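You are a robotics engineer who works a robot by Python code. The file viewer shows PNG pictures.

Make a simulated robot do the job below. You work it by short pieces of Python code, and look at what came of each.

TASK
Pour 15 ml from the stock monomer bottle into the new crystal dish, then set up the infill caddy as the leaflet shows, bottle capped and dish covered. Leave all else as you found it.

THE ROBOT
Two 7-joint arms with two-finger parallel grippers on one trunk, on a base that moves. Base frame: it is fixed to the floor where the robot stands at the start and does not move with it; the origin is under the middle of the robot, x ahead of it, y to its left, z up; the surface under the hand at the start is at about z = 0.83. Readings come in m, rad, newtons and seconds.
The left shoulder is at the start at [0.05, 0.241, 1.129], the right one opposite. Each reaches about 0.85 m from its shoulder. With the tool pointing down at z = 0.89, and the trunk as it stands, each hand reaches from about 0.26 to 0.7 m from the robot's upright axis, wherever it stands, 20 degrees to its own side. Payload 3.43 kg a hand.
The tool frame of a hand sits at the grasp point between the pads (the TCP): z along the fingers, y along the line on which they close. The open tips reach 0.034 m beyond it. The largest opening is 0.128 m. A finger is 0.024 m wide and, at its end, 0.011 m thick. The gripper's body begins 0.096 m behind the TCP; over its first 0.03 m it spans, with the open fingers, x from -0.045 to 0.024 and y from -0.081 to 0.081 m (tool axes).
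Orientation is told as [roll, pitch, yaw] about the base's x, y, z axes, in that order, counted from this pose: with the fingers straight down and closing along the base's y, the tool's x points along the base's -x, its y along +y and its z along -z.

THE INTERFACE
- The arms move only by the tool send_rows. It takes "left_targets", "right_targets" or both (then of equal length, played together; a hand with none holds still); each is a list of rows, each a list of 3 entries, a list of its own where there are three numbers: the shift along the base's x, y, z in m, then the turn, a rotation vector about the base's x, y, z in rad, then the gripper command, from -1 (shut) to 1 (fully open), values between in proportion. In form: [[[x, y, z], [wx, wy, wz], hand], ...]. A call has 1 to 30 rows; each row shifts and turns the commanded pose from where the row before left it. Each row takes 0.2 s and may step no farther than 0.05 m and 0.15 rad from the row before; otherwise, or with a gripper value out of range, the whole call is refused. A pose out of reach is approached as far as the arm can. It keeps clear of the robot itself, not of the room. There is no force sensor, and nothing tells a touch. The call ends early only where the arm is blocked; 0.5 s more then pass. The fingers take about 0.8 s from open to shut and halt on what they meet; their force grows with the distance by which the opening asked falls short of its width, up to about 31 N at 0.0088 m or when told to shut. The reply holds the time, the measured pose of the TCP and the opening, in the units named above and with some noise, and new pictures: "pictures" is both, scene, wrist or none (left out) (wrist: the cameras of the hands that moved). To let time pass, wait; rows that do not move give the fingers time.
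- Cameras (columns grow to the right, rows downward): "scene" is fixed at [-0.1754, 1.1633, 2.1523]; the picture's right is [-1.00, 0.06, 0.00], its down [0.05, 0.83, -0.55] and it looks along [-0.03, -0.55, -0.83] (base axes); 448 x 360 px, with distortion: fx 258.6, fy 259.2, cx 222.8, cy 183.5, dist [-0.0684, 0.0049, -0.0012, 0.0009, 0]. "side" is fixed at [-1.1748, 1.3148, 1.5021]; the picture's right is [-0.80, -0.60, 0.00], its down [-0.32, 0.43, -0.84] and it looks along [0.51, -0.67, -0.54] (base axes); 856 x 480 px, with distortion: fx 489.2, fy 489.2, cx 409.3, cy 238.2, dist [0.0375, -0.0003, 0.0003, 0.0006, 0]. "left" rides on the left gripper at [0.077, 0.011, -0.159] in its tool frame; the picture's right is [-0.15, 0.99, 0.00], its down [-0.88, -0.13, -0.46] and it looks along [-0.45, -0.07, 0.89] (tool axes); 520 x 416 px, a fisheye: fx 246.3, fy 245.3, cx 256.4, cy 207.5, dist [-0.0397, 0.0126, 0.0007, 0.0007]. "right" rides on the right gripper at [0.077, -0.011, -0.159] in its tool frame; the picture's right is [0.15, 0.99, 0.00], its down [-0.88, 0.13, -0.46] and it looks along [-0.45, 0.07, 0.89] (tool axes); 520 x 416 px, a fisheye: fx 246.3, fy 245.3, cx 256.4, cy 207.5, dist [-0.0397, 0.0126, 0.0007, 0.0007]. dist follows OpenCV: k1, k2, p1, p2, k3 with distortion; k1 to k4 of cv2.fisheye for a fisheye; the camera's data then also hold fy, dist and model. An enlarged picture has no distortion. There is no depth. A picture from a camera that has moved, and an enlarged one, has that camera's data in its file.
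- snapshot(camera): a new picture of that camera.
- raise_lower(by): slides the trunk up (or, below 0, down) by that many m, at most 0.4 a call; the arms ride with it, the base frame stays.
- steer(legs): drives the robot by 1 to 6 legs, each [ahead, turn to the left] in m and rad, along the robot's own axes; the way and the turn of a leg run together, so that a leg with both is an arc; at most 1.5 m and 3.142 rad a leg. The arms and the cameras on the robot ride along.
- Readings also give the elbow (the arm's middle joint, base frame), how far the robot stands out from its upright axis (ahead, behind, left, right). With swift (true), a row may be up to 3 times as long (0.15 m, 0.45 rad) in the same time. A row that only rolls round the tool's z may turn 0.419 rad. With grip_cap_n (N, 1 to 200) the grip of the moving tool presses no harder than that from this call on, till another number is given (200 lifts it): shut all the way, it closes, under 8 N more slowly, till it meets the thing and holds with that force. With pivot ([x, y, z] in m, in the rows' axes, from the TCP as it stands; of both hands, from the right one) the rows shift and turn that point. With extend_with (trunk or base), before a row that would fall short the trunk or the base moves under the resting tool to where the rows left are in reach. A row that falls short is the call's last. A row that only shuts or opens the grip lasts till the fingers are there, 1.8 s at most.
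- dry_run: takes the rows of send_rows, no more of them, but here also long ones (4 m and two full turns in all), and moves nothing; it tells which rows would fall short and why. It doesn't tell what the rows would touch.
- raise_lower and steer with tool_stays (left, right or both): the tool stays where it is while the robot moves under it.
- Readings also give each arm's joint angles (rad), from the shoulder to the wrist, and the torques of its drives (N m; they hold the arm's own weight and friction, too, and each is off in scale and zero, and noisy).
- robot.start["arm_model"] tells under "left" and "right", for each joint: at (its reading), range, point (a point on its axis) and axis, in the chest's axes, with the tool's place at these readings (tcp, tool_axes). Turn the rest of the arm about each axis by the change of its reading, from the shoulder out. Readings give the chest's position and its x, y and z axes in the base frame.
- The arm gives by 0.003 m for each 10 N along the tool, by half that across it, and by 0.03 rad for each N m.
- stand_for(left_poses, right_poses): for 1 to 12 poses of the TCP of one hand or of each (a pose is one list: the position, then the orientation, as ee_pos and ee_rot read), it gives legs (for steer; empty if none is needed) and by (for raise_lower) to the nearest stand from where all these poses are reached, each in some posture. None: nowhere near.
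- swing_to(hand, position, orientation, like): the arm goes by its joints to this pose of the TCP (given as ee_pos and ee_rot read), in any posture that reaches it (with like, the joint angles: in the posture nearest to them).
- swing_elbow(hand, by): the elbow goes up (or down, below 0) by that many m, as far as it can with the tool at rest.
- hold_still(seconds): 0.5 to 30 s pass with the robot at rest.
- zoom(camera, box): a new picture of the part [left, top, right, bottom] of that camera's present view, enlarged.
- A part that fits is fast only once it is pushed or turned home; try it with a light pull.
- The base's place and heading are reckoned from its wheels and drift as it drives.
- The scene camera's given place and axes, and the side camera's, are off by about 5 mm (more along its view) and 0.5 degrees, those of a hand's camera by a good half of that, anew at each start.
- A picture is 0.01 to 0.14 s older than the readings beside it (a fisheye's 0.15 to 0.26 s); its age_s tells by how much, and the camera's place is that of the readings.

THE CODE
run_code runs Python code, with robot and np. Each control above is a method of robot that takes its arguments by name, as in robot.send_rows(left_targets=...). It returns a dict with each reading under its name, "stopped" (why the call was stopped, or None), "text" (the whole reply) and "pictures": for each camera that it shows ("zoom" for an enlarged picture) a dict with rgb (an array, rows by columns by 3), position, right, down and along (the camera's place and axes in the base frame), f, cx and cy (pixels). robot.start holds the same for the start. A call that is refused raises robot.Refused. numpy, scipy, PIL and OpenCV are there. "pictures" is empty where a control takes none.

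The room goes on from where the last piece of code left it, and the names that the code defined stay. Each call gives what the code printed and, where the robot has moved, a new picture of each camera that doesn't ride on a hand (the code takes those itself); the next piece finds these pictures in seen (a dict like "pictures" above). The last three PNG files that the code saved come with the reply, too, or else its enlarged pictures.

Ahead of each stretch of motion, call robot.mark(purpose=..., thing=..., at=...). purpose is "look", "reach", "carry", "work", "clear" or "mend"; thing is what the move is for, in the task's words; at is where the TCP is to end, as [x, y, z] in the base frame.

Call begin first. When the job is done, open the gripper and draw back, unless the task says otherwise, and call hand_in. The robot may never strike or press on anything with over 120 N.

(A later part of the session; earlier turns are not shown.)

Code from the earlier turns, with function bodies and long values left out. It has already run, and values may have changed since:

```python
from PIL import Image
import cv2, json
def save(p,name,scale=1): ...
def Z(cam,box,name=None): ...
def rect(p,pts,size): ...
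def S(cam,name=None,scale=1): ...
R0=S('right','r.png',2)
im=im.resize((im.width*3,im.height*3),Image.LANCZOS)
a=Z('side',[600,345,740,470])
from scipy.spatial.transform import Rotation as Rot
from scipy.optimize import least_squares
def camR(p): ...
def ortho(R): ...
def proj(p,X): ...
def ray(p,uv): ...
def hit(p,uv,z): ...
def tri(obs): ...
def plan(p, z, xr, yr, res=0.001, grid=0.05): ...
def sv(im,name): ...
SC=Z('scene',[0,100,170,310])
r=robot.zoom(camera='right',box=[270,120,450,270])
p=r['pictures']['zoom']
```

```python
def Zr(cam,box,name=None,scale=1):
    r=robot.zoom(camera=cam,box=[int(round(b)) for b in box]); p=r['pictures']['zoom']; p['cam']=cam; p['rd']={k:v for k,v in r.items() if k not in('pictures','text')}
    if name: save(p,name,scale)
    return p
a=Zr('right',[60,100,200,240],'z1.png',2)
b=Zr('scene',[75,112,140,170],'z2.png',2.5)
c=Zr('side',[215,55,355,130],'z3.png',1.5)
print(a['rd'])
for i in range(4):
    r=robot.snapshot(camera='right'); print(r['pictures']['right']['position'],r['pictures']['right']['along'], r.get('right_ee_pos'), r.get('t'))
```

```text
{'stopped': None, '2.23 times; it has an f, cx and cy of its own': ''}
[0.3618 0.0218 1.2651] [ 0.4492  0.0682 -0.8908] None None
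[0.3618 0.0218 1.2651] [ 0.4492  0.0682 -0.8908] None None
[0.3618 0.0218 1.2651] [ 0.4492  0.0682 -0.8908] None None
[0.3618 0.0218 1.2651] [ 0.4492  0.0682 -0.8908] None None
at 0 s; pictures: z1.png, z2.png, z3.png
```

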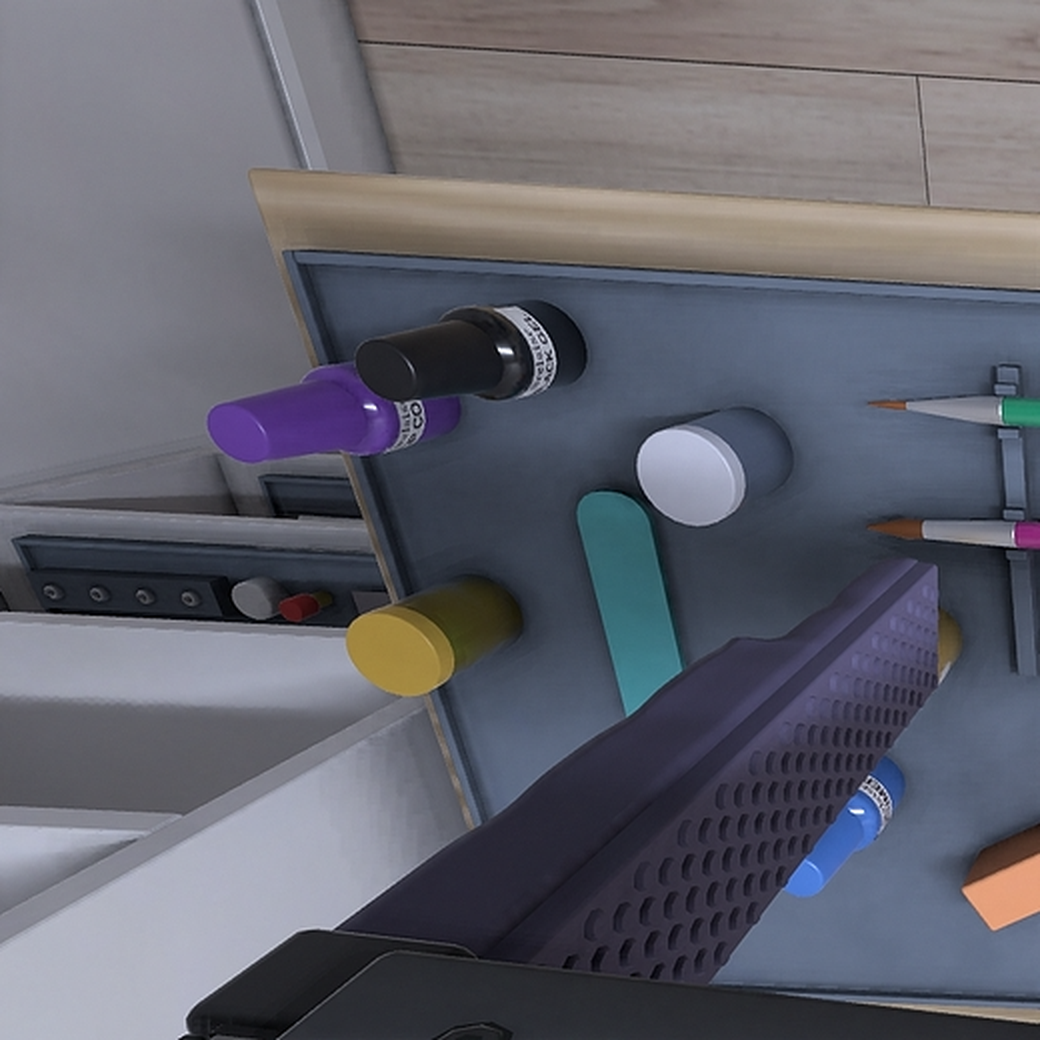

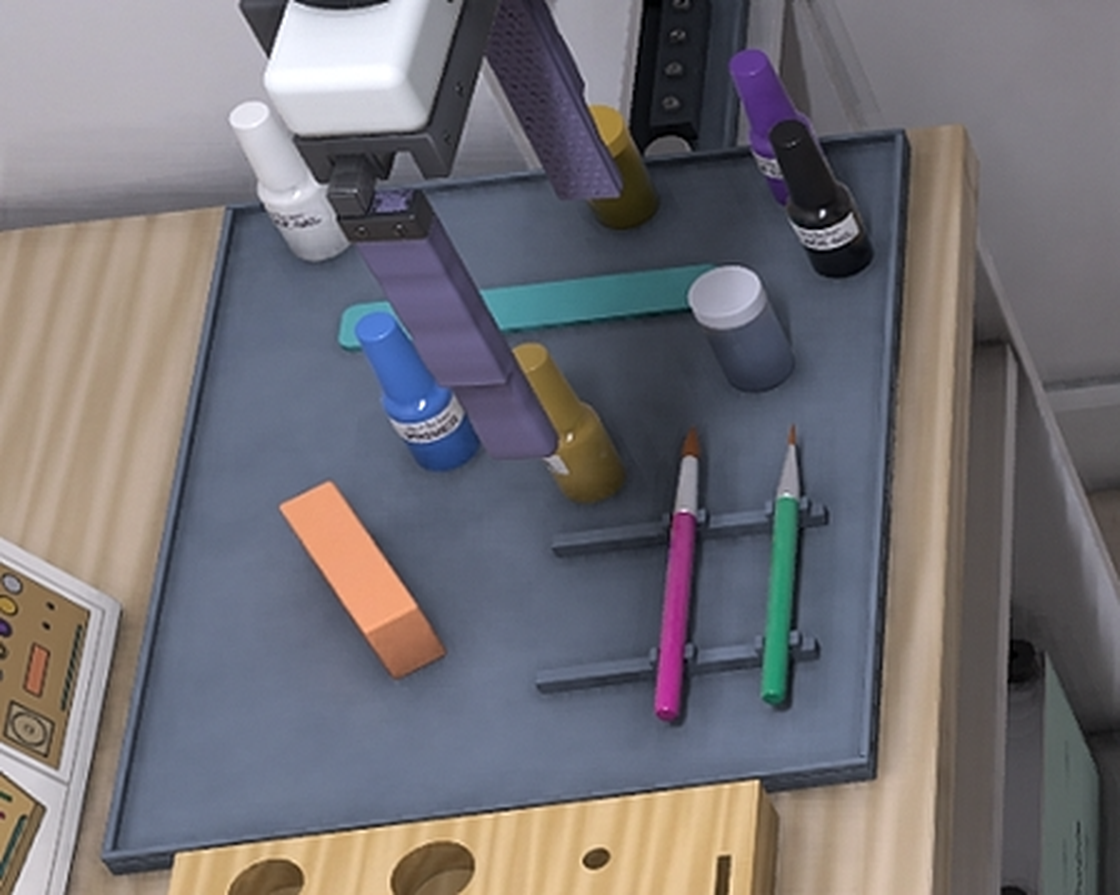

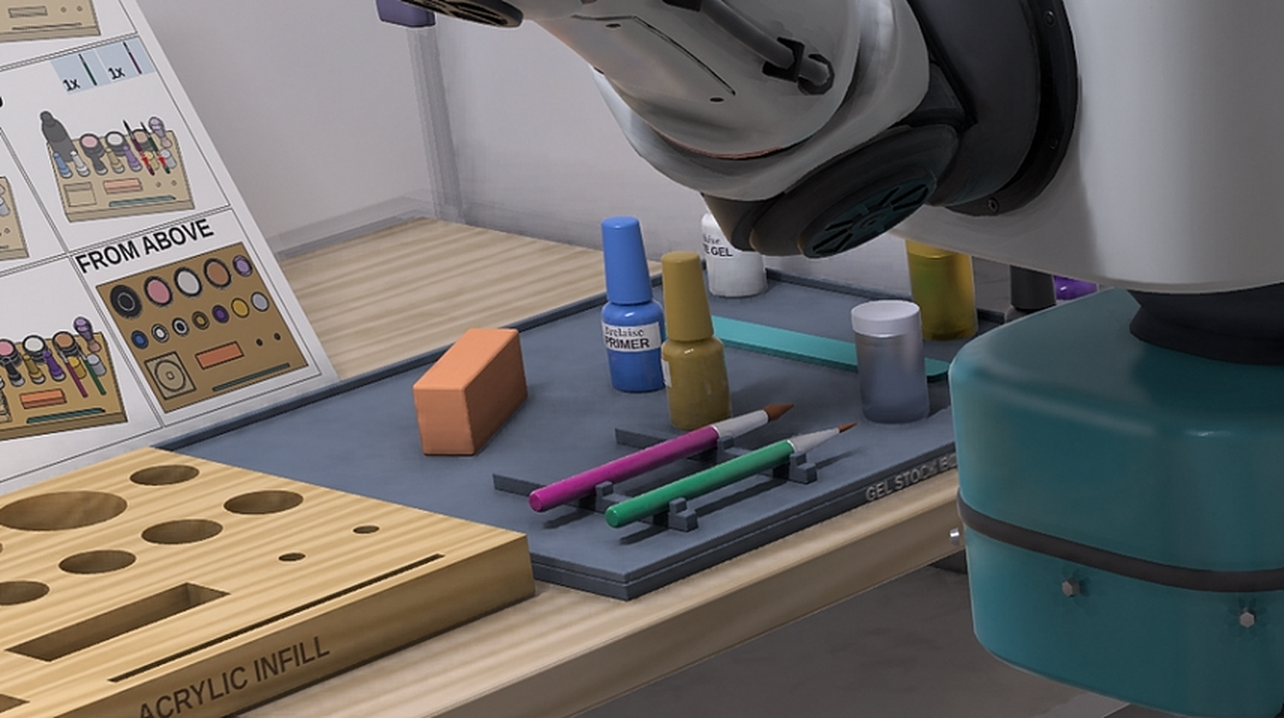

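```python
def U(uv,s): return (np.array(uv,float)+0.5)/s-0.5
for n,o in dict(silver=[(a,U((690,476),2)),(b,U((727,291),2.5)),(c,U((885,307),1.5))],
  blue=[(b,U((375,326),2.5)),(c,U((620,221),1.5))],gold=[(b,U((531,356),2.5)),(c,U((680,256),1.5))],
  black=[(a,U((385,371),2)),(b,U((789,134),2.5))],purple=[(a,U((238,432),2)),(b,U((749,62),2.5))],
  goldpot=[(a,U((396,655),2)),(b,U((605,120),2.5))],cadFR=[(b,U((759,781),2.5)),(c,U((526,534),1.5))],
  benchcorner=[(a,U((248,170),2)),(b,U((963,127),2.5))]).items(): print(n,*tri(o))
print('white',hit(b,U((248,115),2.5),0.915), hit(b,U((318,240),2.5),0.838))
PIC={}
def Zat(cam,X,half,name=None,scale=1,base=None):
    base=base or S(cam)
    uv=proj(base,X); 
    H,W=base['rgb'].shape[:2]
    hx=half; hy=half if cam in('left','right') else half*H/W
    cx=min(max(uv[0],hx),W-hx); cy=min(max(uv[1],hy),H-hy)
    return Zr(cam,[cx-hx,cy-hy,cx+hx,cy+hy],name,scale)
st0=[]
for X in [(0.47,-0.24,0.87),(0.5,-0.17,0.86),(0.56,-0.24,0.86),(0.48,-0.06,0.85),(0.48,0.02,0.85),(0.63,-0.04,0.85),(0.63,-0.13,0.87),(0.47,0.16,0.86),(0.6,0.16,0.86),(0.46,0.28,0.86),(0.46,0.39,0.86),(0.58,0.39,0.86),(0.56,0.55,0.86),(0.46,0.6,0.9),(0.71,0.66,0.84)]:
    st0.append(Zat('right',X,40,base=R0))
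sc0=S('scene'); sd0=S('side')
fx0=[]
for X in [(0.5,-0.2,0.86),(0.63,-0.15,0.86),(0.5,-0.02,0.86),(0.54,0.18,0.86),(0.52,0.36,0.86),(0.53,0.57,0.88),(0.45,0.73,0.86),(0.58,0.77,0.86),(0.68,0.68,0.85)]:
    fx0.append(Zat('scene',X,25,base=sc0)); fx0.append(Zat('side',X,48,base=sd0))
print([round(p['f']) for p in st0],[round(p['f']) for p in fx0])
k1=Zr('side',[150,150,450,400],'z1.png',1.5); k2=Zr('scene',[120,130,240,310],'z2.png',2.5)
k3=Zr('right',[180,0,340,110],'z3.png',1.5)
```

```text
silver [ 0.4684 -0.1579  0.8966] [0.006971246834848874, 0.008066872021259225, 0.0032666907082181352]
blue [ 0.6015 -0.109   0.9266] [0.004721186683861319, 0.004721186683861031]
gold [ 0.5295 -0.0844  0.9274] [0.0036700189501346777, 0.0036700189501341456]
black [ 0.4506 -0.2507  0.8987] [0.006121331742170791, 0.006121331742170752]
purple [ 0.4751 -0.2966  0.9033] [0.006290815789501871, 0.0062908157895018735]
goldpot [ 0.5639 -0.3041  0.8599] [6.828374124206389e-05, 6.828374124189317e-05]
cadFR [0.4203 0.1096 0.8675] [0.0037951741324433247, 0.003795174132443556]
benchcorner [ 0.4043 -0.3357  0.8255] [0.006800759838930752, 0.006800759838930819]
white [ 0.6969 -0.2548  0.915 ] [ 0.6977 -0.2537  0.838 ]
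[847, 1102, 984, 1386, 1480, 1470, 1275, 1370, 1462, 1069, 841, 962, 672, 492, 616] [2201, 4360, 2167, 4353, 2205, 4353, 2197, 4414, 2182, 4340, 2142, 4346, 2117, 4440, 2066, 4373, 2053, 4360]
at 0 s; pictures: z1.png, z2.png, z3.png
```

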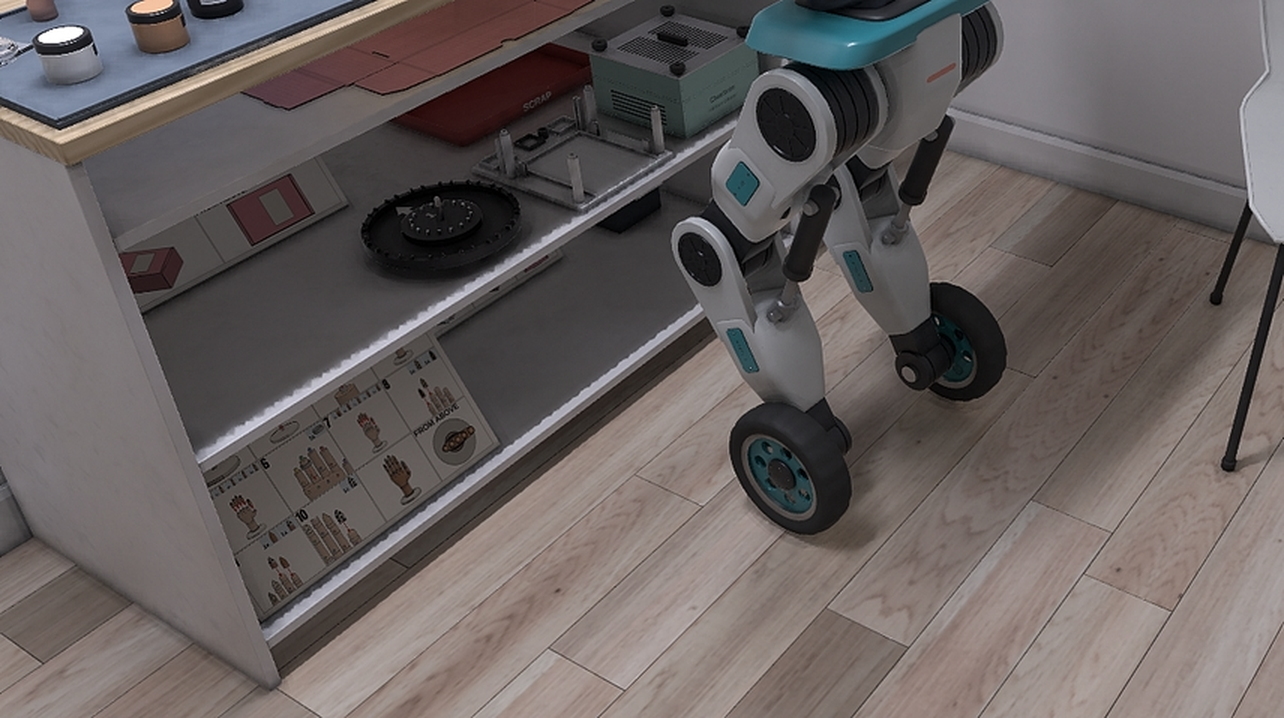

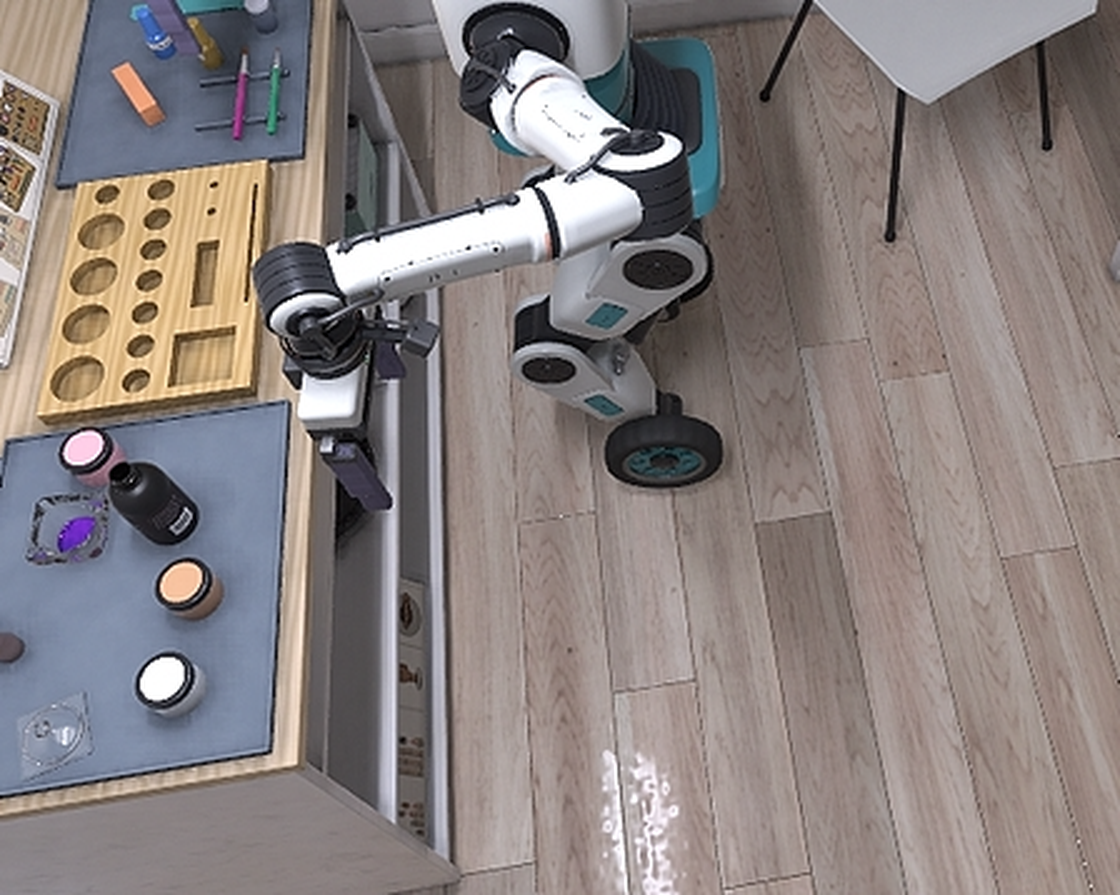

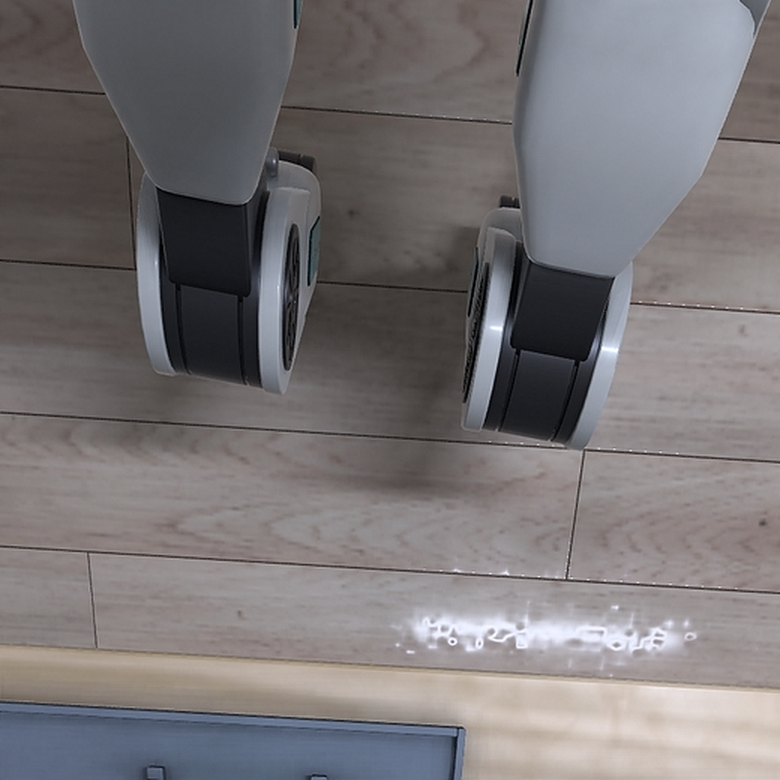

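```python
for n,o in dict(knee=[(k1,U((697,255),1.5)),(k2,U((548,371),2.5))],wheel=[(k1,U((780,474),1.5)),(k2,U((662,462),2.5))],
   foot=[(k1,U((278,688),1.5)),(k2,U((458,880),2.5))],topc=[(k1,U((62,147),1.5)),(k2,U((303,755),2.5))]).items(): print(n,*tri(o))
print('knee front',hit(k3,U((575,450),1.5),0.39),hit(k3,U((165,375),1.5),0.39))
print('wheel front',hit(k2,U((605,455),2.5),0.1),hit(k2,U((722,445),2.5),0.1))
print('shelf edges',hit(k2,U((441,600),2.5),0.07),hit(k2,U((385,600),2.5),0.42),hit(k2,U((425,215),2.5),0.07))
AM=robot.start['arm_model']
RD=np.array([[-1,0,0],[0,1,0],[0,0,-1.]])
def rpy2R(r): return Rot.from_euler('xyz',r).as_matrix()@RD
def R2rpy(R): return Rot.from_matrix(R@RD.T).as_euler('xyz')
def rv(v): return Rot.from_rotvec(v).as_matrix()
def rod(a,t):
    K=np.array([[0,-a[2],a[1]],[a[2],0,-a[0]],[-a[1],a[0],0]]); return np.eye(3)+np.sin(t)*K+(1-np.cos(t))*K@K
ARM={h:dict(q0=np.array(AM[h]['at']),P=np.array(AM[h]['point']),A=np.array(AM[h]['axis'])/np.linalg.norm(AM[h]['axis'],axis=1,keepdims=True),tcp=np.array(AM[h]['tcp']),R=ortho(np.array(AM[h]['tool_axes']).T),lo=np.array(AM[h]['range'])[:,0],hi=np.array(AM[h]['range'])[:,1]) for h in('left','right')}
def fk(h,q,jac=False):
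    m=ARM[h]; R=np.eye(3); t=np.zeros(3); Ps=[];As=[]
    for i in range(7):
        Ps.append(R@m['P'][i]+t); As.append(R@m['A'][i])
        Ri=rod(m['A'][i],q[i]-m['q0'][i]); t=R@(m['P'][i]-Ri@m['P'][i])+t; R=R@Ri
    p=R@m['tcp']+t; Rt=R@m['R']; Ps=np.array(Ps); As=np.array(As)
    if jac: return p,Rt,np.vstack([np.cross(As,p-Ps).T,As.T]),Ps
    return p,Rt,Ps
def ik(h,p,R,q0,it=80,mid=0.02,mg=0.02):
    m=ARM[h]; q=np.array(q0,float); c=(m['lo']+m['hi'])/2; w=(m['hi']-m['lo'])/2
    for k in range(it):
        pp,RR,J,_=fk(h,q,True); e=np.r_[p-pp,0.3*Rot.from_matrix(R@RR.T).as_rotvec()]; J=J.copy(); J[3:]*=0.3
        g=-mid*((q-c)/w)**5*5 if k<it-15 else np.zeros(7)
        free=np.ones(7,bool)
        for _ in range(3):
            Jf=J*free; Ji=Jf.T@np.linalg.inv(Jf@Jf.T+1e-4*np.eye(6)); dq=Ji@e+(np.eye(7)-Ji@Jf)@(g*free)
            bad=((q+dq>m['hi']-mg)&(dq>0)|(q+dq<m['lo']+mg)&(dq<0))&free&((q>=m['hi']-mg-1e-6)|(q<=m['lo']+mg+1e-6))
            if not bad.any(): break
            free&=~bad
        n=np.abs(dq).max()
        if n>0.3: dq*=0.3/n
        q=np.clip(q+dq,m['lo']+mg,m['hi']-mg)
    pp,RR,Ps=fk(h,q); err=np.linalg.norm(np.r_[p-pp,0.3*Rot.from_matrix(R@RR.T).as_rotvec()])
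    return q,err,Ps
for h in ('left','right'):
    P=ARM[h]['P']; print(h,np.linalg.norm(P[3]-P[1]),np.linalg.norm(P[5]-P[3]))
print(robot.stand_for(left_poses=[[0.715,0.665,0.87,0,0,0],[0.53,0.815,0.885,0,0,0],[0.635,0.14,0.93,0,0,0],[0.605,0.425,1.01,0,0,0]],right_poses=[[0.697,-0.254,0.93,0,0,0],[0.535,0.43,0.93,0,0,0],[0.56,-0.29,0.9,0,0,0]])['text'])
```

```text
knee [0.1207 0.2    0.4289] [0.002844172697335307, 0.0028441726973354414]
wheel [-0.0328  0.2234  0.1212] [0.002087126853915701, 0.002087126853915791]
foot [0.2948 0.8518 0.0168] [0.005394149038603401, 0.005394149038603267]
topc [0.2793 0.855  0.835 ] [0.003742536767204963, 0.00374253676720465]
knee front [0.1764 0.1753 0.39  ] [ 0.1778 -0.1785  0.39  ]
wheel front [0.0704 0.1961 0.1   ] [-0.1379  0.1892  0.1   ]
shelf edges [0.3464 0.4324 0.07  ] [0.3371 0.5505 0.42  ] [ 0.4478 -0.3746  0.07  ]
left 0.31057939403637197 0.3006362752563303
right 0.3105881034424854 0.3007119053180302
legs: None
by: None
at 0 s; pictures: scene, side
```

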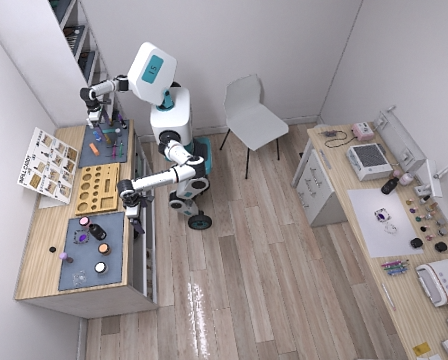

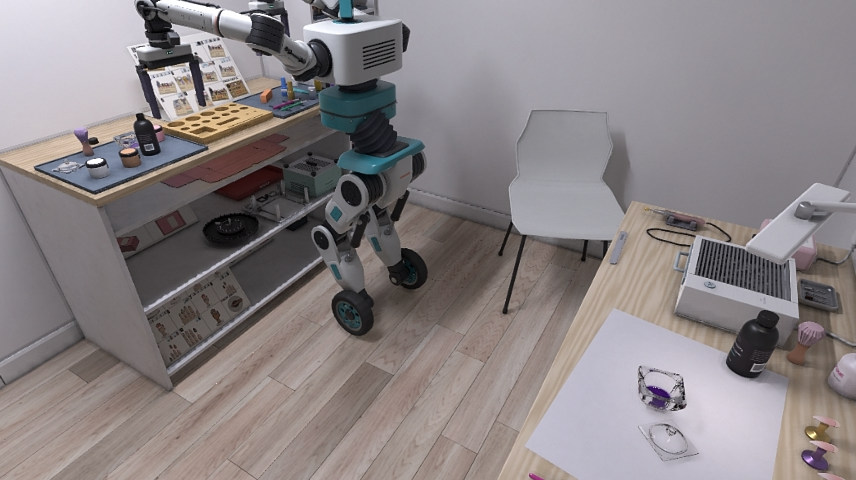

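```python
import time
def Rz(a): return rod(np.array([0,0,1.]),a)
def Rx(a): return rod(np.array([1.,0,0]),a)
def Ry(a): return rod(np.array([0,1.,0]),a)
def toolR(yaw,tilt=0,tdir=0):
    # yaw about z from the default; then the fingers lean by tilt toward the azimuth tdir (deg)
    y,t,d=np.radians([yaw,tilt,tdir])
    return rod(np.array([np.sin(d),-np.cos(d),0]),t)@Rz(y)@RD
def swivel_ik(h,p,R):
    # analytic sweep over elbow swivel for the S-R-S arm; returns all solutions
    m=ARM[h]; P=m['P']; A=m['A']; Sh=P[1]; E0=P[3]; W0=P[5]
    W=p+R@m['R'].T@(W0-m['tcp']); d=np.linalg.norm(W-Sh)
    return d
def best(h,p,R,n=6,seed=0):
    rng=np.random.default_rng(seed); m=ARM[h]; out=[]
    if swivel_ik(h,p,R)>0.6105: return []
    for i in range(n):
        q0=m['q0'].copy() if i==0 else rng.uniform(m['lo'],m['hi'])*0.8
        q,e,Ps=ik(h,p,R,q0,it=50)
        if e<1e-3: out.append((q,min((q-m['lo']).min(),(m['hi']-q).min()),Ps[3]))
    return out
def tochest(st,p,R):
    Rb=Rz(np.radians(st[2])); return Rb.T@(np.array(p)-[st[0],st[1],st[3]]),Rb.T@R
T={'left':dict(cap=(0.715,0.665,0.875),lid=(0.53,0.815,0.89),dust=(0.603,0.725,0.93),dusthole=(0.635,0.14,0.96),neck=(0.605,0.425,1.02),peachhole=(0.63,0.2,0.93),dish=(0.565,0.615,0.9)),
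   'right':dict(white=(0.697,-0.254,0.94),goldpot=(0.555,-0.285,0.91),purple=(0.475,-0.29,0.94),bluehole=(0.535,0.43,0.98),whitehole=(0.54,0.38,0.98),file=(0.59,-0.21,0.87))}
for st in [(0.15,0.22,6,1.13),(0.15,0.25,6,1.13),(0.15,0.19,6,1.13),(0.15,0.22,6,1.18),(0.13,0.22,6,1.16)]:
    print(st)
    for h in T:
        print('  ',h,{k:round(swivel_ik(h,*tochest(st,p,RD)),3) for k,p in T[h].items()})
st=(0.15,0.22,6,1.13)
t0=time.time()
for h in T:
    for k,p in T[h].items():
        o=best(h,*tochest(st,p,toolR(6)))
        o.sort(key=lambda x:-x[1])
        print(h,k,len(o),*( (o[0][0],round(o[0][1],2),o[0][2]) if o else ()))
print(time.time()-t0)
```

```text
(0.15, 0.22, 6, 1.13)
   left {'cap': np.float64(0.576), 'lid': np.float64(0.499), 'dust': np.float64(0.502), 'dusthole': np.float64(0.568), 'neck': np.float64(0.45), 'peachhole': np.float64(0.528), 'dish': np.float64(0.418)}
   right {'white': np.float64(0.531), 'goldpot': np.float64(0.427), 'purple': np.float64(0.375), 'bluehole': np.float64(0.549), 'whitehole': np.float64(0.512), 'file': np.float64(0.415)}
(0.15, 0.25, 6, 1.13)
   left {'cap': np.float64(0.567), 'lid': np.float64(0.478), 'dust': np.float64(0.488), 'dusthole': np.float64(0.585), 'neck': np.float64(0.454), 'peachhole': np.float64(0.544), 'dish': np.float64(0.408)}
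   right {'white': np.float64(0.545), 'goldpot': np.float64(0.447), 'purple': np.float64(0.397), 'bluehole': np.float64(0.525), 'whitehole': np.float64(0.489), 'file': np.float64(0.43)}
(0.15, 0.19, 6, 1.13)
   left {'cap': np.float64(0.588), 'lid': np.float64(0.52), 'dust': np.float64(0.518), 'dusthole': np.float64(0.551), 'neck': np.float64(0.449), 'peachhole': np.float64(0.514), 'dish': np.float64(0.43)}
   right {'white': np.float64(0.518), 'goldpot': np.float64(0.409), 'purple': np.float64(0.353), 'bluehole': np.float64(0.573), 'whitehole': np.float64(0.536), 'file': np.float64(0.402)}
(0.15, 0.22, 6, 1.18)
   left {'cap': np.float64(0.58), 'lid': np.float64(0.502), 'dust': np.float64(0.501), 'dusthole': np.float64(0.564), 'neck': np.float64(0.439), 'peachhole': np.float64(0.527), 'dish': np.float64(0.42)}
   right {'white': np.float64(0.529), 'goldpot': np.float64(0.428), 'purple': np.float64(0.372), 'bluehole': np.float64(0.543), 'whitehole': np.float64(0.506), 'file': np.float64(0.421)}
(0.13, 0.22, 6, 1.16)
   left {'cap': np.float64(0.597), 'lid': np.float64(0.514), 'dust': np.float64(0.518), 'dusthole': np.float64(0.581), 'neck': np.float64(0.462), 'peachhole': np.float64(0.544), 'dish': np.float64(0.438)}
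   right {'white': np.float64(0.547), 'goldpot': np.float64(0.443), 'purple': np.float64(0.386), 'bluehole': np.float64(0.557), 'whitehole': np.float64(0.521), 'file': np.float64(0.435)}
left cap 3 [ 1.3133  0.5912 -0.9822  0.8084  1.1066 -1.7283  0.1162] 0.28 [ 0.3106  0.4002 -0.0572]
left lid 4 [ 1.7291  0.0209  1.7837  1.3648 -1.7728 -1.3947 -1.3508] 0.42 [0.3563 0.2674 0.0446]
left dust 3 [ 1.3241  1.0593 -1.0779  1.3433  1.3869 -1.8104  0.2321] 0.2 [ 0.2143  0.5029 -0.0317]
left dusthole 0
left neck 0
left peachhole 0
left dish 2 [ 1.1955  1.0801 -1.0667  1.7657  1.4304 -1.7687  0.6275] 0.24 [ 0.2038  0.5063 -0.0502]
right white 4 [ 1.7737  0.0067  1.7265  1.166  -1.8194 -1.5094 -1.1492] 0.41 [ 0.354  -0.263   0.0595]
right goldpot 3 [ 1.1857  1.6421 -1.1603  1.7263  1.6013 -1.5927  0.0903] 0.41 [ 0.0495 -0.5516  0.0088]
right purple 3 [ 1.1366  1.9332 -1.1165  1.9529  1.7265 -1.5567  0.0532] 0.45 [-0.0308 -0.5373  0.0471]
right bluehole 1 [ 1.7941 -0.3305 -1.5512  1.0435  1.7802 -1.6308  1.3825] 0.07 [ 0.3295 -0.1216  0.0639]
right whitehole 1 [ 1.8035 -0.1468 -1.5645  1.286   1.7996 -1.6085  1.438 ] 0.25 [ 0.3455 -0.176   0.0701]
right file 4 [ 1.2013  1.4618 -1.2459  1.7815  1.5235 -1.5374  0.3141] 0.47 [ 0.1013 -0.5471 -0.013 ]
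0.9875786304473877
at 0 s; pictures: none, as the robot has not moved
```

```python
def rodv(a,t):
    K=np.array([[0,-a[2],a[1]],[a[2],0,-a[0]],[-a[1],a[0],0]]); t=np.asarray(t)[...,None,None]
    return np.eye(3)+np.sin(t)*K+(1-np.cos(t))*(K@K)
def ang(a,u,v):
    u=u-(u@a)[...,None]*a; v=v-(v@a)[...,None]*a
    return np.arctan2(np.cross(u,v)@a,(u*v).sum(-1))
def dec3(R,a1,a2,a3):
    # R[n]=rot(a1,t1)rot(a2,t2)rot(a3,t3): two branches
    v=R@a3; c=v@a1
    a3p=a3-(a3@a2)*a2; A=a1@a3p; B=a1@np.cross(a2,a3); C=c-(a1@a2)*(a3@a2)
    ph=np.arctan2(B,A); dd=np.arccos(np.clip(C/np.hypot(A,B),-1,1)); out=[]
    for s in(1,-1):
        t2=ph+s*dd; u=rodv(a2,t2)@a3; t1=ang(a1,u,v)
        M=np.swapaxes(rodv(a1,t1)@rodv(a2,t2),-1,-2)@R; w=np.cross(a3,a2); t3=ang(a3,np.broadcast_to(w,v.shape),M@w)
        out.append(np.stack([t1,t2,t3],-1))
    return out
def wrap(x): return (x+np.pi)%(2*np.pi)-np.pi
def allik(h,p,R,N=120):
    m=ARM[h]; P=m['P']; A=m['A']; Sh=P[1]; W0=P[5]
    W=p+R@m['R'].T@(W0-m['tcp']); d=np.linalg.norm(W-Sh)
    q4=np.linspace(0.14,m['hi'][3],400); Ws=P[3]+rodv(A[3],q4-m['q0'][3])@(W0-P[3]); ds=np.linalg.norm(Ws-Sh,axis=1)
    if d>ds[0] or d<ds[-1]: return np.zeros((0,7)),np.zeros(0),np.zeros((0,3))
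    q4=np.interp(-d,-ds,q4); R4=rod(A[3],q4-m['q0'][3]); w=P[3]+R4@(W0-P[3])-Sh; w/=np.linalg.norm(w); n=(W-Sh)/d
    ax=np.cross(w,n); R0_=rod(ax/np.linalg.norm(ax),np.arctan2(np.linalg.norm(ax),w@n))
    Rs=rodv(n,np.linspace(-np.pi,np.pi,N,endpoint=False))@R0_
    Rw=np.swapaxes(Rs@R4,-1,-2)@(R@m['R'].T); El=Sh+Rs@(P[3]-Sh)
    Q=[];E=[]
    for s in dec3(Rs,A[0],A[1],A[2]):
        for wq in dec3(Rw,A[4],A[5],A[6]):
            Q.append(np.c_[s+m['q0'][:3],np.full(N,q4),wq+m['q0'][4:]]); E.append(El)
    Q=np.vstack(Q); E=np.vstack(E); c=(m['lo']+m['hi'])/2; Q=wrap(Q-c)+c
    mg=np.minimum(Q-m['lo'],m['hi']-Q).min(1)
    return Q,mg,E
def reach(h,st,p,R,show=False):
    Q,mg,E=allik(h,*tochest(st,p,R))
    if len(mg)==0: return -9
    i=mg.argmax()
    if show: print(Q[i],E[i],(mg>0.03).sum())
    return round(float(mg[i]),2)
Q,mg,E=allik('left',*tochest(st,(0.53,0.815,0.89),RD)); i=mg.argmax(); print(fk('left',Q[i])[:2],tochest(st,(0.53,0.815,0.89),RD))
for st in [(0.15,0.22,6,1.13),(0.15,0.22,6,1.2),(0.15,0.22,6,1.06),(0.15,0.19,6,1.13),(0.14,0.25,0,1.13),(0.14,0.17,12,1.13)]:
    print(st)
    for h in T:
        print('  ',h,{k:[reach(h,st,p,toolR(y)) for y in(6,96,-84)] for k,p in T[h].items()})
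```

```text
(array([ 0.4401,  0.552 , -0.2401]), array([[-0.9945,  0.1045, -0.    ],
       [ 0.1045,  0.9945, -0.    ],
       [ 0.    , -0.    , -1.    ]])) (array([ 0.4401,  0.552 , -0.24  ]), array([[-0.9945,  0.1045,  0.    ],
       [ 0.1045,  0.9945,  0.    ],
       [ 0.    ,  0.    , -1.    ]]))
(0.15, 0.22, 6, 1.13)
   left {'cap': [0.6, 0.6, 0.6], 'lid': [0.53, 0.53, 0.53], 'dust': [0.5, 0.5, 0.5], 'dusthole': [0.13, 0.13, 0.13], 'neck': [0.53, 0.53, 0.53], 'peachhole': [0.35, 0.35, 0.35], 'dish': [0.57, 0.57, 0.57]}
   right {'white': [0.48, 0.48, 0.48], 'goldpot': [0.69, 0.69, 0.69], 'purple': [0.56, 0.56, 0.56], 'bluehole': [0.07, 0.07, 0.07], 'whitehole': [0.25, 0.25, 0.25], 'file': [0.65, 0.65, 0.65]}
(0.15, 0.22, 6, 1.2)
   left {'cap': [0.68, 0.68, 0.68], 'lid': [0.66, 0.66, 0.66], 'dust': [0.63, 0.63, 0.63], 'dusthole': [0.14, 0.14, 0.14], 'neck': [0.59, 0.59, 0.59], 'peachhole': [0.35, 0.35, 0.35], 'dish': [0.66, 0.66, 0.66]}
   right {'white': [0.59, 0.59, 0.59], 'goldpot': [0.8, 0.8, 0.8], 'purple': [0.55, 0.55, 0.55], 'bluehole': [0.08, 0.08, 0.08], 'whitehole': [0.26, 0.26, 0.26], 'file': [0.7, 0.7, 0.7]}
(0.15, 0.22, 6, 1.06)
   left {'cap': [0.5, 0.5, 0.5], 'lid': [0.54, 0.54, 0.54], 'dust': [0.39, 0.39, 0.39], 'dusthole': [0.09, 0.09, 0.09], 'neck': [0.46, 0.46, 0.46], 'peachhole': [0.34, 0.34, 0.34], 'dish': [0.48, 0.48, 0.48]}
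   right {'white': [0.5, 0.5, 0.5], 'goldpot': [0.58, 0.58, 0.58], 'purple': [0.46, 0.46, 0.46], 'bluehole': [0.04, 0.04, 0.04], 'whitehole': [0.23, 0.23, 0.23], 'file': [0.63, 0.63, 0.63]}
(0.15, 0.19, 6, 1.13)
   left {'cap': [0.59, 0.59, 0.59], 'lid': [0.57, 0.57, 0.57], 'dust': [0.51, 0.51, 0.51], 'dusthole': [0.24, 0.24, 0.24], 'neck': [0.53, 0.53, 0.53], 'peachhole': [0.45, 0.45, 0.45], 'dish': [0.55, 0.55, 0.55]}
   right {'white': [0.48, 0.48, 0.48], 'goldpot': [0.68, 0.68, 0.68], 'purple': [0.47, 0.47, 0.47], 'bluehole': [-0.06, -0.06, -0.06], 'whitehole': [0.15, 0.15, 0.15], 'file': [0.58, 0.58, 0.58]}
(0.14, 0.25, 0, 1.13)
   left {'cap': [0.59, 0.59, 0.59], 'lid': [0.71, 0.71, 0.71], 'dust': [0.46, 0.46, 0.46], 'dusthole': [0.16, 0.16, 0.16], 'neck': [0.53, 0.53, 0.53], 'peachhole': [0.4, 0.4, 0.4], 'dish': [0.54, 0.54, 0.54]}
   right {'white': [0.51, 0.51, 0.51], 'goldpot': [0.63, 0.63, 0.63], 'purple': [0.62, 0.62, 0.62], 'bluehole': [0.04, 0.04, 0.04], 'whitehole': [0.22, 0.22, 0.22], 'file': [0.57, 0.57, 0.57]}
(0.14, 0.17, 12, 1.13)
   left {'cap': [-9, -9, -9], 'lid': [0.56, 0.56, 0.56], 'dust': [0.52, 0.52, 0.52], 'dusthole': [0.11, 0.11, 0.11], 'neck': [0.53, 0.53, 0.53], 'peachhole': [0.33, 0.33, 0.33], 'dish': [0.59, 0.59, 0.59]}
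   right {'white': [0.47, 0.47, 0.47], 'goldpot': [0.63, 0.63, 0.63], 'purple': [0.4, 0.4, 0.4], 'bluehole': [0.0, 0.0, 0.0], 'whitehole': [0.21, 0.21, 0.21], 'file': [0.6, 0.6, 0.6]}
at 0 s; pictures: none, as the robot has not moved
```

```python
def equiv(st,p,R):
    pc,Rc=tochest(st,p,R); return list(pc+[0,0,1.1297])+list(R2rpy(Rc))
def sf(h,poses):
    r=robot.stand_for(**{h+'_poses':[[float(x) for x in p] for p in poses]}); return r.get('legs'),r.get('by')
st=(0.15,0.225,6,1.13)
for h in T:
    for k,p in T[h].items(): print(h,k,sf(h,[equiv(st,p,toolR(6))]))
for t in (10,20,30):
    print(t,'dust',sf('left',[equiv(st,(0.635,0.14,0.96),toolR(6,t,-50))]),reach('left',st,(0.635,0.14,0.96),toolR(6,t,-50)),'blue',sf('right',[equiv(st,(0.535,0.43,0.96),toolR(6,t,60))]),reach('right',st,(0.535,0.43,0.96),toolR(6,t,60)))
r=robot.dry_run(right_targets=[[[0,0.2,-0.1],[0,0,0],1]]); print(r['text'])
```

```text
left cap ([[0.0, 0.785], [0.1061, 0.0], [0.0, -0.785]], 0.0)
left lid ([], 0.0)
left dust ([[0.0, -1.571], [-0.075, 0.0], [0.0, 1.571]], 0.0)
left dusthole ([[0.0, -1.107], [0.1677, 0.0], [0.0, 1.107]], 0.1)
left neck ([], 0.0)
left peachhole ([[0.0, -0.785], [0.1061, 0.0], [0.0, 0.785]], 0.0)
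left dish ([], 0.0)
right white ([[0.075, 0.0]], 0.0)
right goldpot ([], 0.0)
right purple ([], 0.0)
right bluehole ([[0.0, -1.571], [-0.075, 0.0], [0.0, 1.571]], 0.0)
right whitehole ([[0.0, -1.571], [-0.075, 0.0], [0.0, 1.571]], 0.0)
right file ([], 0.0)
10 dust ([[0.075, 0.0]], 0.0) 0.27 blue ([[0.0, -1.571], [-0.075, 0.0], [0.0, 1.571]], 0.0) 0.23
20 dust ([[0.075, 0.0]], 0.0) 0.41 blue ([], 0.0) 0.34
30 dust ([[0.075, 0.0]], 0.0) 0.52 blue ([], 0.0) 0.44
right hand would fall short: row 1 (row 1: the arm would meet the robot's body; short by 0.11 m and 0.0 rad; no clear posture reaches the last pose from here; it does with the tool turned by [0.524, 0.0, 0.0] rad about the base axes; with extend_with the robot looks for a place from which the rows are in reach)
at 0 s; pictures: scene, side
```

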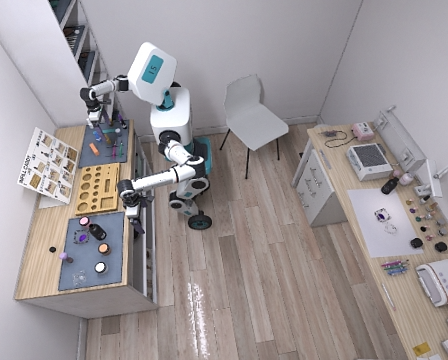

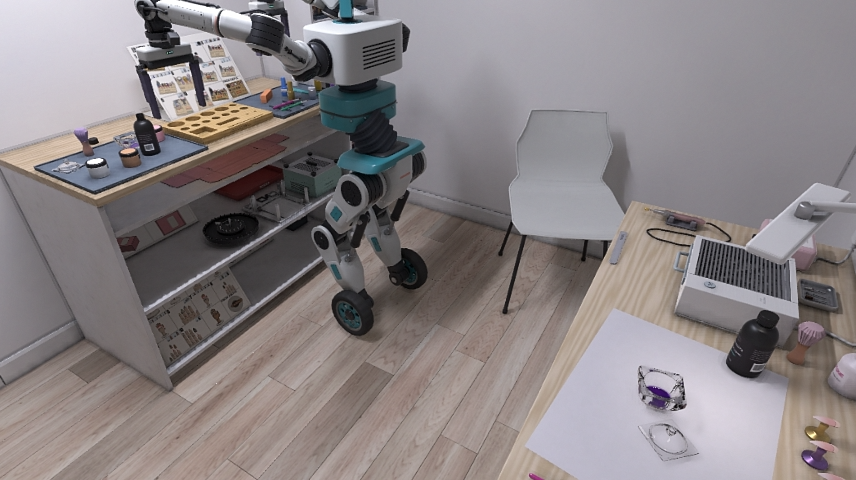

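```python
cur={h:(np.array(robot.start[h+'_ee_pos']),rpy2R(robot.start[h+'_ee_rot'])) for h in('left','right')}
def dry(h,poses):
    p0,R0_=cur[h]; rows=[]
    for p,R in poses:
        rows.append([[float(x) for x in np.array(p)-p0],[float(x) for x in Rot.from_matrix(R@R0_.T).as_rotvec()],1]); p0,R0_=np.array(p),R
    r=robot.dry_run(**{h+'_targets':rows}); return r
r=dry('right',[((0.45,0.1,0.93),RD)]); print({k:v for k,v in r.items() if k!='pictures'})
def code(t):
    if 'fall short' not in t or 'no row' in t: return 'ok'
    import re
    m=re.search(r'short by ([\d.]+) m',t); s=m.group(1) if m else '?'
    return ('B' if 'body' in t else 'L' if 'limit' in t or 'joint' in t else 'R')+('n' if 'no clear' in t or 'no posture' in t else 'p')+s
t0=time.time()
for x in (0.3,0.35,0.4,0.45,0.5,0.55,0.6,0.63,0.65):
    print(x,[ (y,code(dry('right',[((x,y,0.94),RD)])['text'])) for y in (-0.5,-0.25,0.0,0.05,0.1,0.14,0.18)])
print(time.time()-t0)
```

```text
{'stopped': None, 'text': 'every row is in reach', 'every row is in reach': ''}
0.3 [(-0.5, 'ok'), (-0.25, 'ok'), (0.0, 'ok'), (0.05, 'ok'), (0.1, 'ok'), (0.14, 'ok'), (0.18, 'Bn0.011')]
0.35 [(-0.5, 'ok'), (-0.25, 'ok'), (0.0, 'ok'), (0.05, 'ok'), (0.1, 'ok'), (0.14, 'ok'), (0.18, 'Bn0.009')]
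0.4 [(-0.5, 'ok'), (-0.25, 'ok'), (0.0, 'ok'), (0.05, 'ok'), (0.1, 'ok'), (0.14, 'ok'), (0.18, 'Bn0.021')]
0.45 [(-0.5, 'ok'), (-0.25, 'ok'), (0.0, 'ok'), (0.05, 'ok'), (0.1, 'ok'), (0.14, 'ok'), (0.18, 'Bn0.047')]
0.5 [(-0.5, 'ok'), (-0.25, 'ok'), (0.0, 'ok'), (0.05, 'ok'), (0.1, 'ok'), (0.14, 'Bn0.022'), (0.18, 'Bn0.078')]
0.55 [(-0.5, 'ok'), (-0.25, 'ok'), (0.0, 'ok'), (0.05, 'ok'), (0.1, 'Bn0.02'), (0.14, 'Bn0.071'), (0.18, 'Bn0.113')]
0.6 [(-0.5, 'ok'), (-0.25, 'ok'), (0.0, 'ok'), (0.05, 'Bn0.03'), (0.1, 'Bn0.08'), (0.14, 'Bn0.115'), (0.18, 'Bn0.15')]
0.63 [(-0.5, 'Rn0.042'), (-0.25, 'ok'), (0.0, 'Rn0.032'), (0.05, 'Bn0.071'), (0.1, 'Bn0.112'), (0.14, 'Bn0.142'), (0.18, 'Bn0.174')]
0.65 [(-0.5, 'Rn0.072'), (-0.25, 'ok'), (0.0, 'Rn0.064'), (0.05, 'Bn0.096'), (0.1, 'Bn0.132'), (0.14, 'Bn0.161'), (0.18, 'Bn0.189')]
11.827327728271484
at 0 s; pictures: scene, side
```

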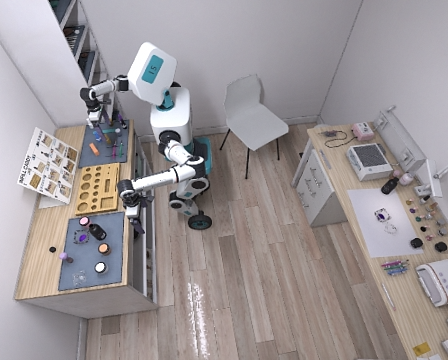

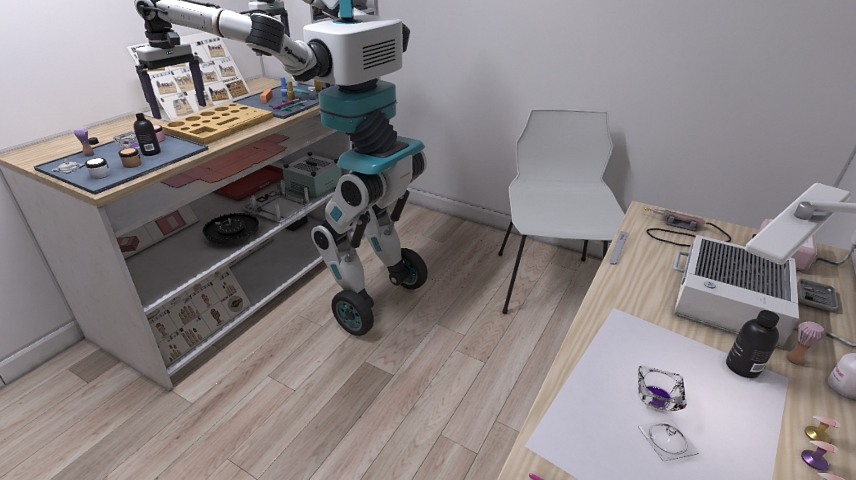

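```python
st=(0.15,0.215,6,1.18)
def eq(p,R): 
    pc,Rc=tochest(st,p,R); return pc+[0,0,1.1297],Rc
def sideR(az,pitch,up=True):
    # fingers point to azimuth az, pitch degrees below the horizontal; camera above (up) or below
    a,t=np.radians([az,pitch]); d=np.array([np.cos(a),np.sin(a),0]); z=d*np.cos(t)-np.array([0,0,np.sin(t)]); x=d*np.sin(t)+np.array([0,0,np.cos(t)])
    if not up: x=-x
    return np.array([x,np.cross(z,x),z]).T
for k,h,p in [('blue','right',(0.521,0.405,0.93)),('blue hi','right',(0.521,0.405,0.99)),('white','right',(0.697,-0.254,0.93)),('dust','left',(0.614,0.131,0.93)),('dust hi','left',(0.614,0.131,1.0)),('cap','left',(0.715,0.665,0.87)),('neck','left',(0.588,0.397,1.03))]:
    print(k,dry(h,[eq((0.5,0.2 if h=='right' else 0.6,1.0),toolR(6)),eq(p,toolR(6))])['text'][:200])
for az in (-30,-45,-60,-75):
  for al in (25,35):
    d=np.array([np.cos(np.radians(az)),np.sin(np.radians(az)),0])
    print(az,al,'grasp',reach('left',st,(0.465,0.595,0.91),sideR(az,al)),'pour',[reach('left',st,np.array([0.565,0.615,0.93])-0.08*d,sideR(az,al+th)) for th in (45,70,90,105)],'place',reach('left',st,(0.588,0.397,0.92),sideR(az,al)))
reach('left',st,(0.465,0.595,0.91),sideR(-50,30),True); reach('left',st,(0.514,0.676,0.93),sideR(-50,115),True)
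```

```text
blue every row is in reach
blue hi every row is in reach
white every row is in reach
dust left hand would fall short: row 2 (row 2: the arm would meet the other arm; short by 0.29 m and 0.0 rad; the last pose is in reach with the trunk moved by 0.1 m; with extend_with the robot looks for a
dust hi left hand would fall short: row 2 (row 2: the arm would meet the other arm; short by 0.287 m and 0.0 rad; no clear posture reaches the last pose from here; it does with the base 0.2 m ahead and 0.0 to
cap every row is in reach
neck left hand would fall short: row 2 (row 2: the arm would meet the other arm; short by 0.02 m and 0.0 rad; the last pose is in reach with the trunk moved by -0.1 m; with extend_with the robot looks for 
-30 25 grasp 0.32 pour [0.44, 0.48, 0.32, 0.21] place 0.2
-30 35 grasp 0.25 pour [0.49, 0.4, 0.25, 0.14] place 0.18
-45 25 grasp 0.5 pour [0.61, 0.48, 0.33, 0.24] place 0.34
-45 35 grasp 0.42 pour [0.62, 0.4, 0.27, 0.17] place 0.31
-60 25 grasp 0.7 pour [0.72, 0.52, 0.37, 0.25] place 0.53
-60 35 grasp 0.6 pour [0.64, 0.43, 0.3, 0.2] place 0.48
-75 25 grasp 0.84 pour [0.64, 0.53, 0.39, 0.29] place 0.75
-75 35 grasp 0.77 pour [0.62, 0.47, 0.33, 0.24] place 0.68
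[ 1.3551  1.8406 -1.9368  1.9922 -0.3768  0.6677 -1.8067] [-0.0147  0.5449  0.0069] 180
[ 1.9352  0.995  -2.1769  1.7185 -1.5543  1.6669 -0.3229] [0.2246 0.4922 0.0544] 56
at 0 s; pictures: scene, side
```

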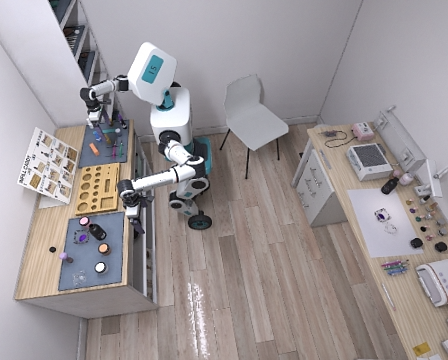

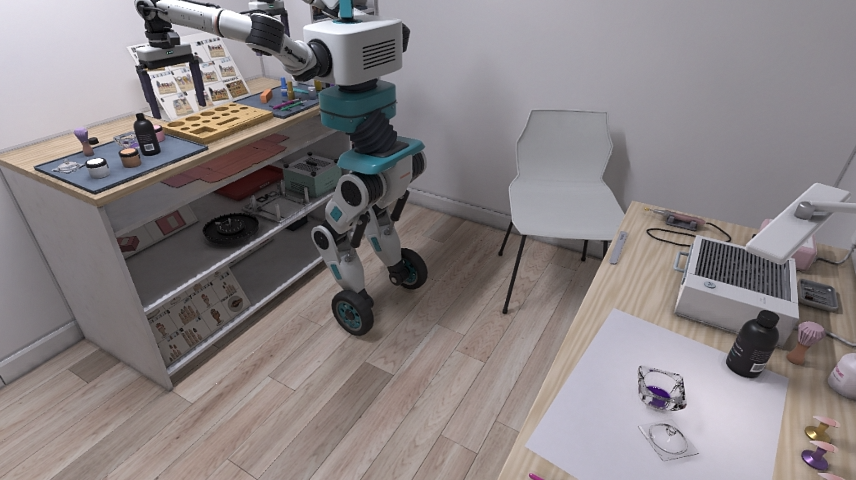

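```python
def simlegs(legs,s=(-0.0022,0.0005,0.004)):
    x,y,h=s; cl=9
    for a_,t in legs:
        for i in range(100):
            h+=t/200; x+=a_/100*np.cos(h); y+=a_/100*np.sin(h); h+=t/200
            for kx,ky in((0.18,0.2),(0.18,-0.2),(0.08,0.24),(0.08,-0.24)):
                px=x+kx*np.cos(h)-ky*np.sin(h); py=y+kx*np.sin(h)+ky*np.cos(h); cl=min(cl,(0.39-0.108*py-px))
    return np.array([x,y,h]),cl
def mk(v): return [[0.0,v[0]],[v[1],0.0],[0.05,0.105-0.004-v[0]],[0.085,0.0]]
sol=least_squares(lambda v:simlegs(mk(v))[0][:2]-[0.15,0.215],[1.3,0.17]); legs=[[float(a_),float(t)] for a_,t in mk(sol.x)]; print(legs,simlegs(legs))
assert simlegs(legs)[1]>0.025
robot.mark(purpose='reach',thing='stock monomer bottle',at=[0.465,0.595,0.91])
r=robot.raise_lower(by=0.05); print(r['text'])
r=robot.steer(legs=legs); print(r['text']); last=r
```

```text
[[0.0, 1.3776725161250394], [0.17716434585256827, 0.0], [0.05, -1.2766725161250394], [0.085, 0.0]] (array([0.15 , 0.215, 0.105]), np.float64(0.03521428176263253))
t: 1.2
left_ee_pos: [0.1704, 0.602, 1.1257]
left_ee_rot: [0.0, 0.001, -0.001]
left_finger_gap: 0.128
left_joint angles: [0.918, 2.311, -0.815, 1.745, 2.033, -1.716, -0.368]
left_joint torques: [-1.75, 11.09, 7.56, -2.36, 0.07, -0.07, -0.05]
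left_elbow: [-0.0977, 0.4787, 1.3109]
right_ee_pos: [0.4394, 0.0341, 1.1576]
right_ee_rot: [0.0, -0.001, 0.001]
right_finger_gap: 0.1278
right_joint angles: [1.826, 0.0, -1.194, 1.223, 1.698, -2.005, 1.302]
right_joint torques: [14.7, 1.6, 5.7, -1.62, 0.11, -0.04, -0.28]
right_elbow: [0.3485, -0.2227, 1.2611]
trunk travel left (down, up): [-0.35, 0.051]
robot x, y, heading: [-0.0022, 0.0005, 0.004]
stands out: [0.485, 0.28, 0.684, 0.298]
chest position: [0.0002, -0.0002, 1.1797]
chest axes: [[1.0, 0.0, -0.0002], [0.0, 1.0, -0.0001], [0.0002, 0.0001, 1.0]]
t: 11.4
left_ee_pos: [0.1971, 0.8165, 1.1267]
left_ee_rot: [0.002, 0.0, 0.089]
left_finger_gap: 0.128
left_joint angles: [0.918, 2.311, -0.813, 1.744, 2.033, -1.717, -0.367]
left_joint torques: [-1.24, 11.1, 7.3, -2.12, -0.01, 0.02, -0.04]
left_elbow: [-0.06, 0.6728, 1.3111]
right_ee_pos: [0.5147, 0.275, 1.157]
right_ee_rot: [-0.001, 0.001, 0.088]
right_finger_gap: 0.1278
right_joint angles: [1.824, 0.0, -1.192, 1.225, 1.698, -2.005, 1.302]
right_joint torques: [14.08, 2.2, 5.66, -1.33, 0.01, 0.0, -0.27]
right_elbow: [0.4446, 0.0085, 1.2626]
trunk travel left (down, up): [-0.351, 0.05]
robot x, y, heading: [0.0805, 0.1972, 0.094]
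stands out: [0.484, 0.28, 0.684, 0.298]
chest position: [0.0796, 0.2023, 1.1798]
chest axes: [[0.9961, 0.0882, 0.0], [-0.0882, 0.9961, 0.0], [0.0, 0.0, 1.0]]
stopped in leg 4: the robot was blocked (the scanner: something stands in the base's way); the commanded pose is now the measured one
at 11 s; pictures: scene, side
```

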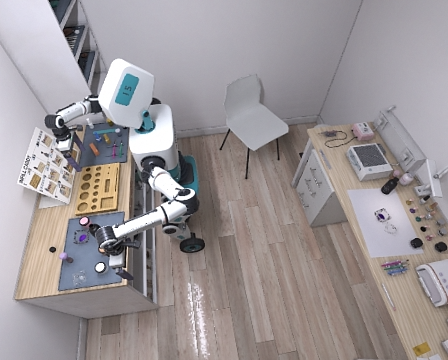

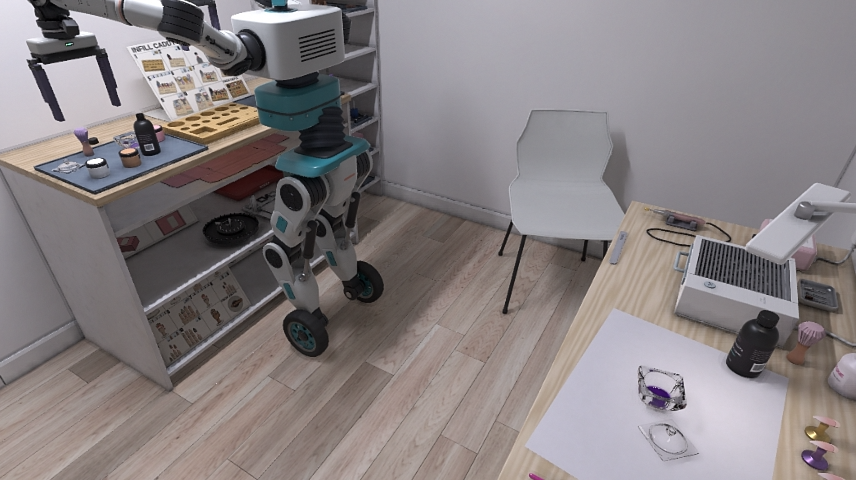

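```python
R1=S('right','r.png',2); L1=S('left','l.png',2)
rd1=last
st1=[]
for X in [(0.46,0.15,0.865),(0.45,0.27,0.865),(0.45,0.38,0.865),(0.53,0.15,0.865),(0.53,0.27,0.865),(0.53,0.38,0.865),(0.61,0.15,0.865),(0.6,0.27,0.865),(0.59,0.38,0.865),(0.48,0.0,0.85),(0.5,-0.15,0.85),(0.63,-0.05,0.85),(0.56,0.56,0.86),(0.46,0.6,0.9),(0.42,0.72,0.86)]:
    st1.append(Zat('right',X,42,base=R1))
sc1=S('scene'); sd1=S('side')
fx1=[]
for X in [(0.5,-0.2,0.86),(0.63,-0.2,0.86),(0.5,-0.02,0.86),(0.54,0.18,0.86),(0.52,0.36,0.86)]:
    fx1.append(Zat('scene',X,25,base=sc1)); fx1.append(Zat('side',X,48,base=sd1))
k=Zr('side',[200,170,400,370],'z1.png',1.2)
```

```text
at 11 s; pictures: r.png, l.png, z1.png
```

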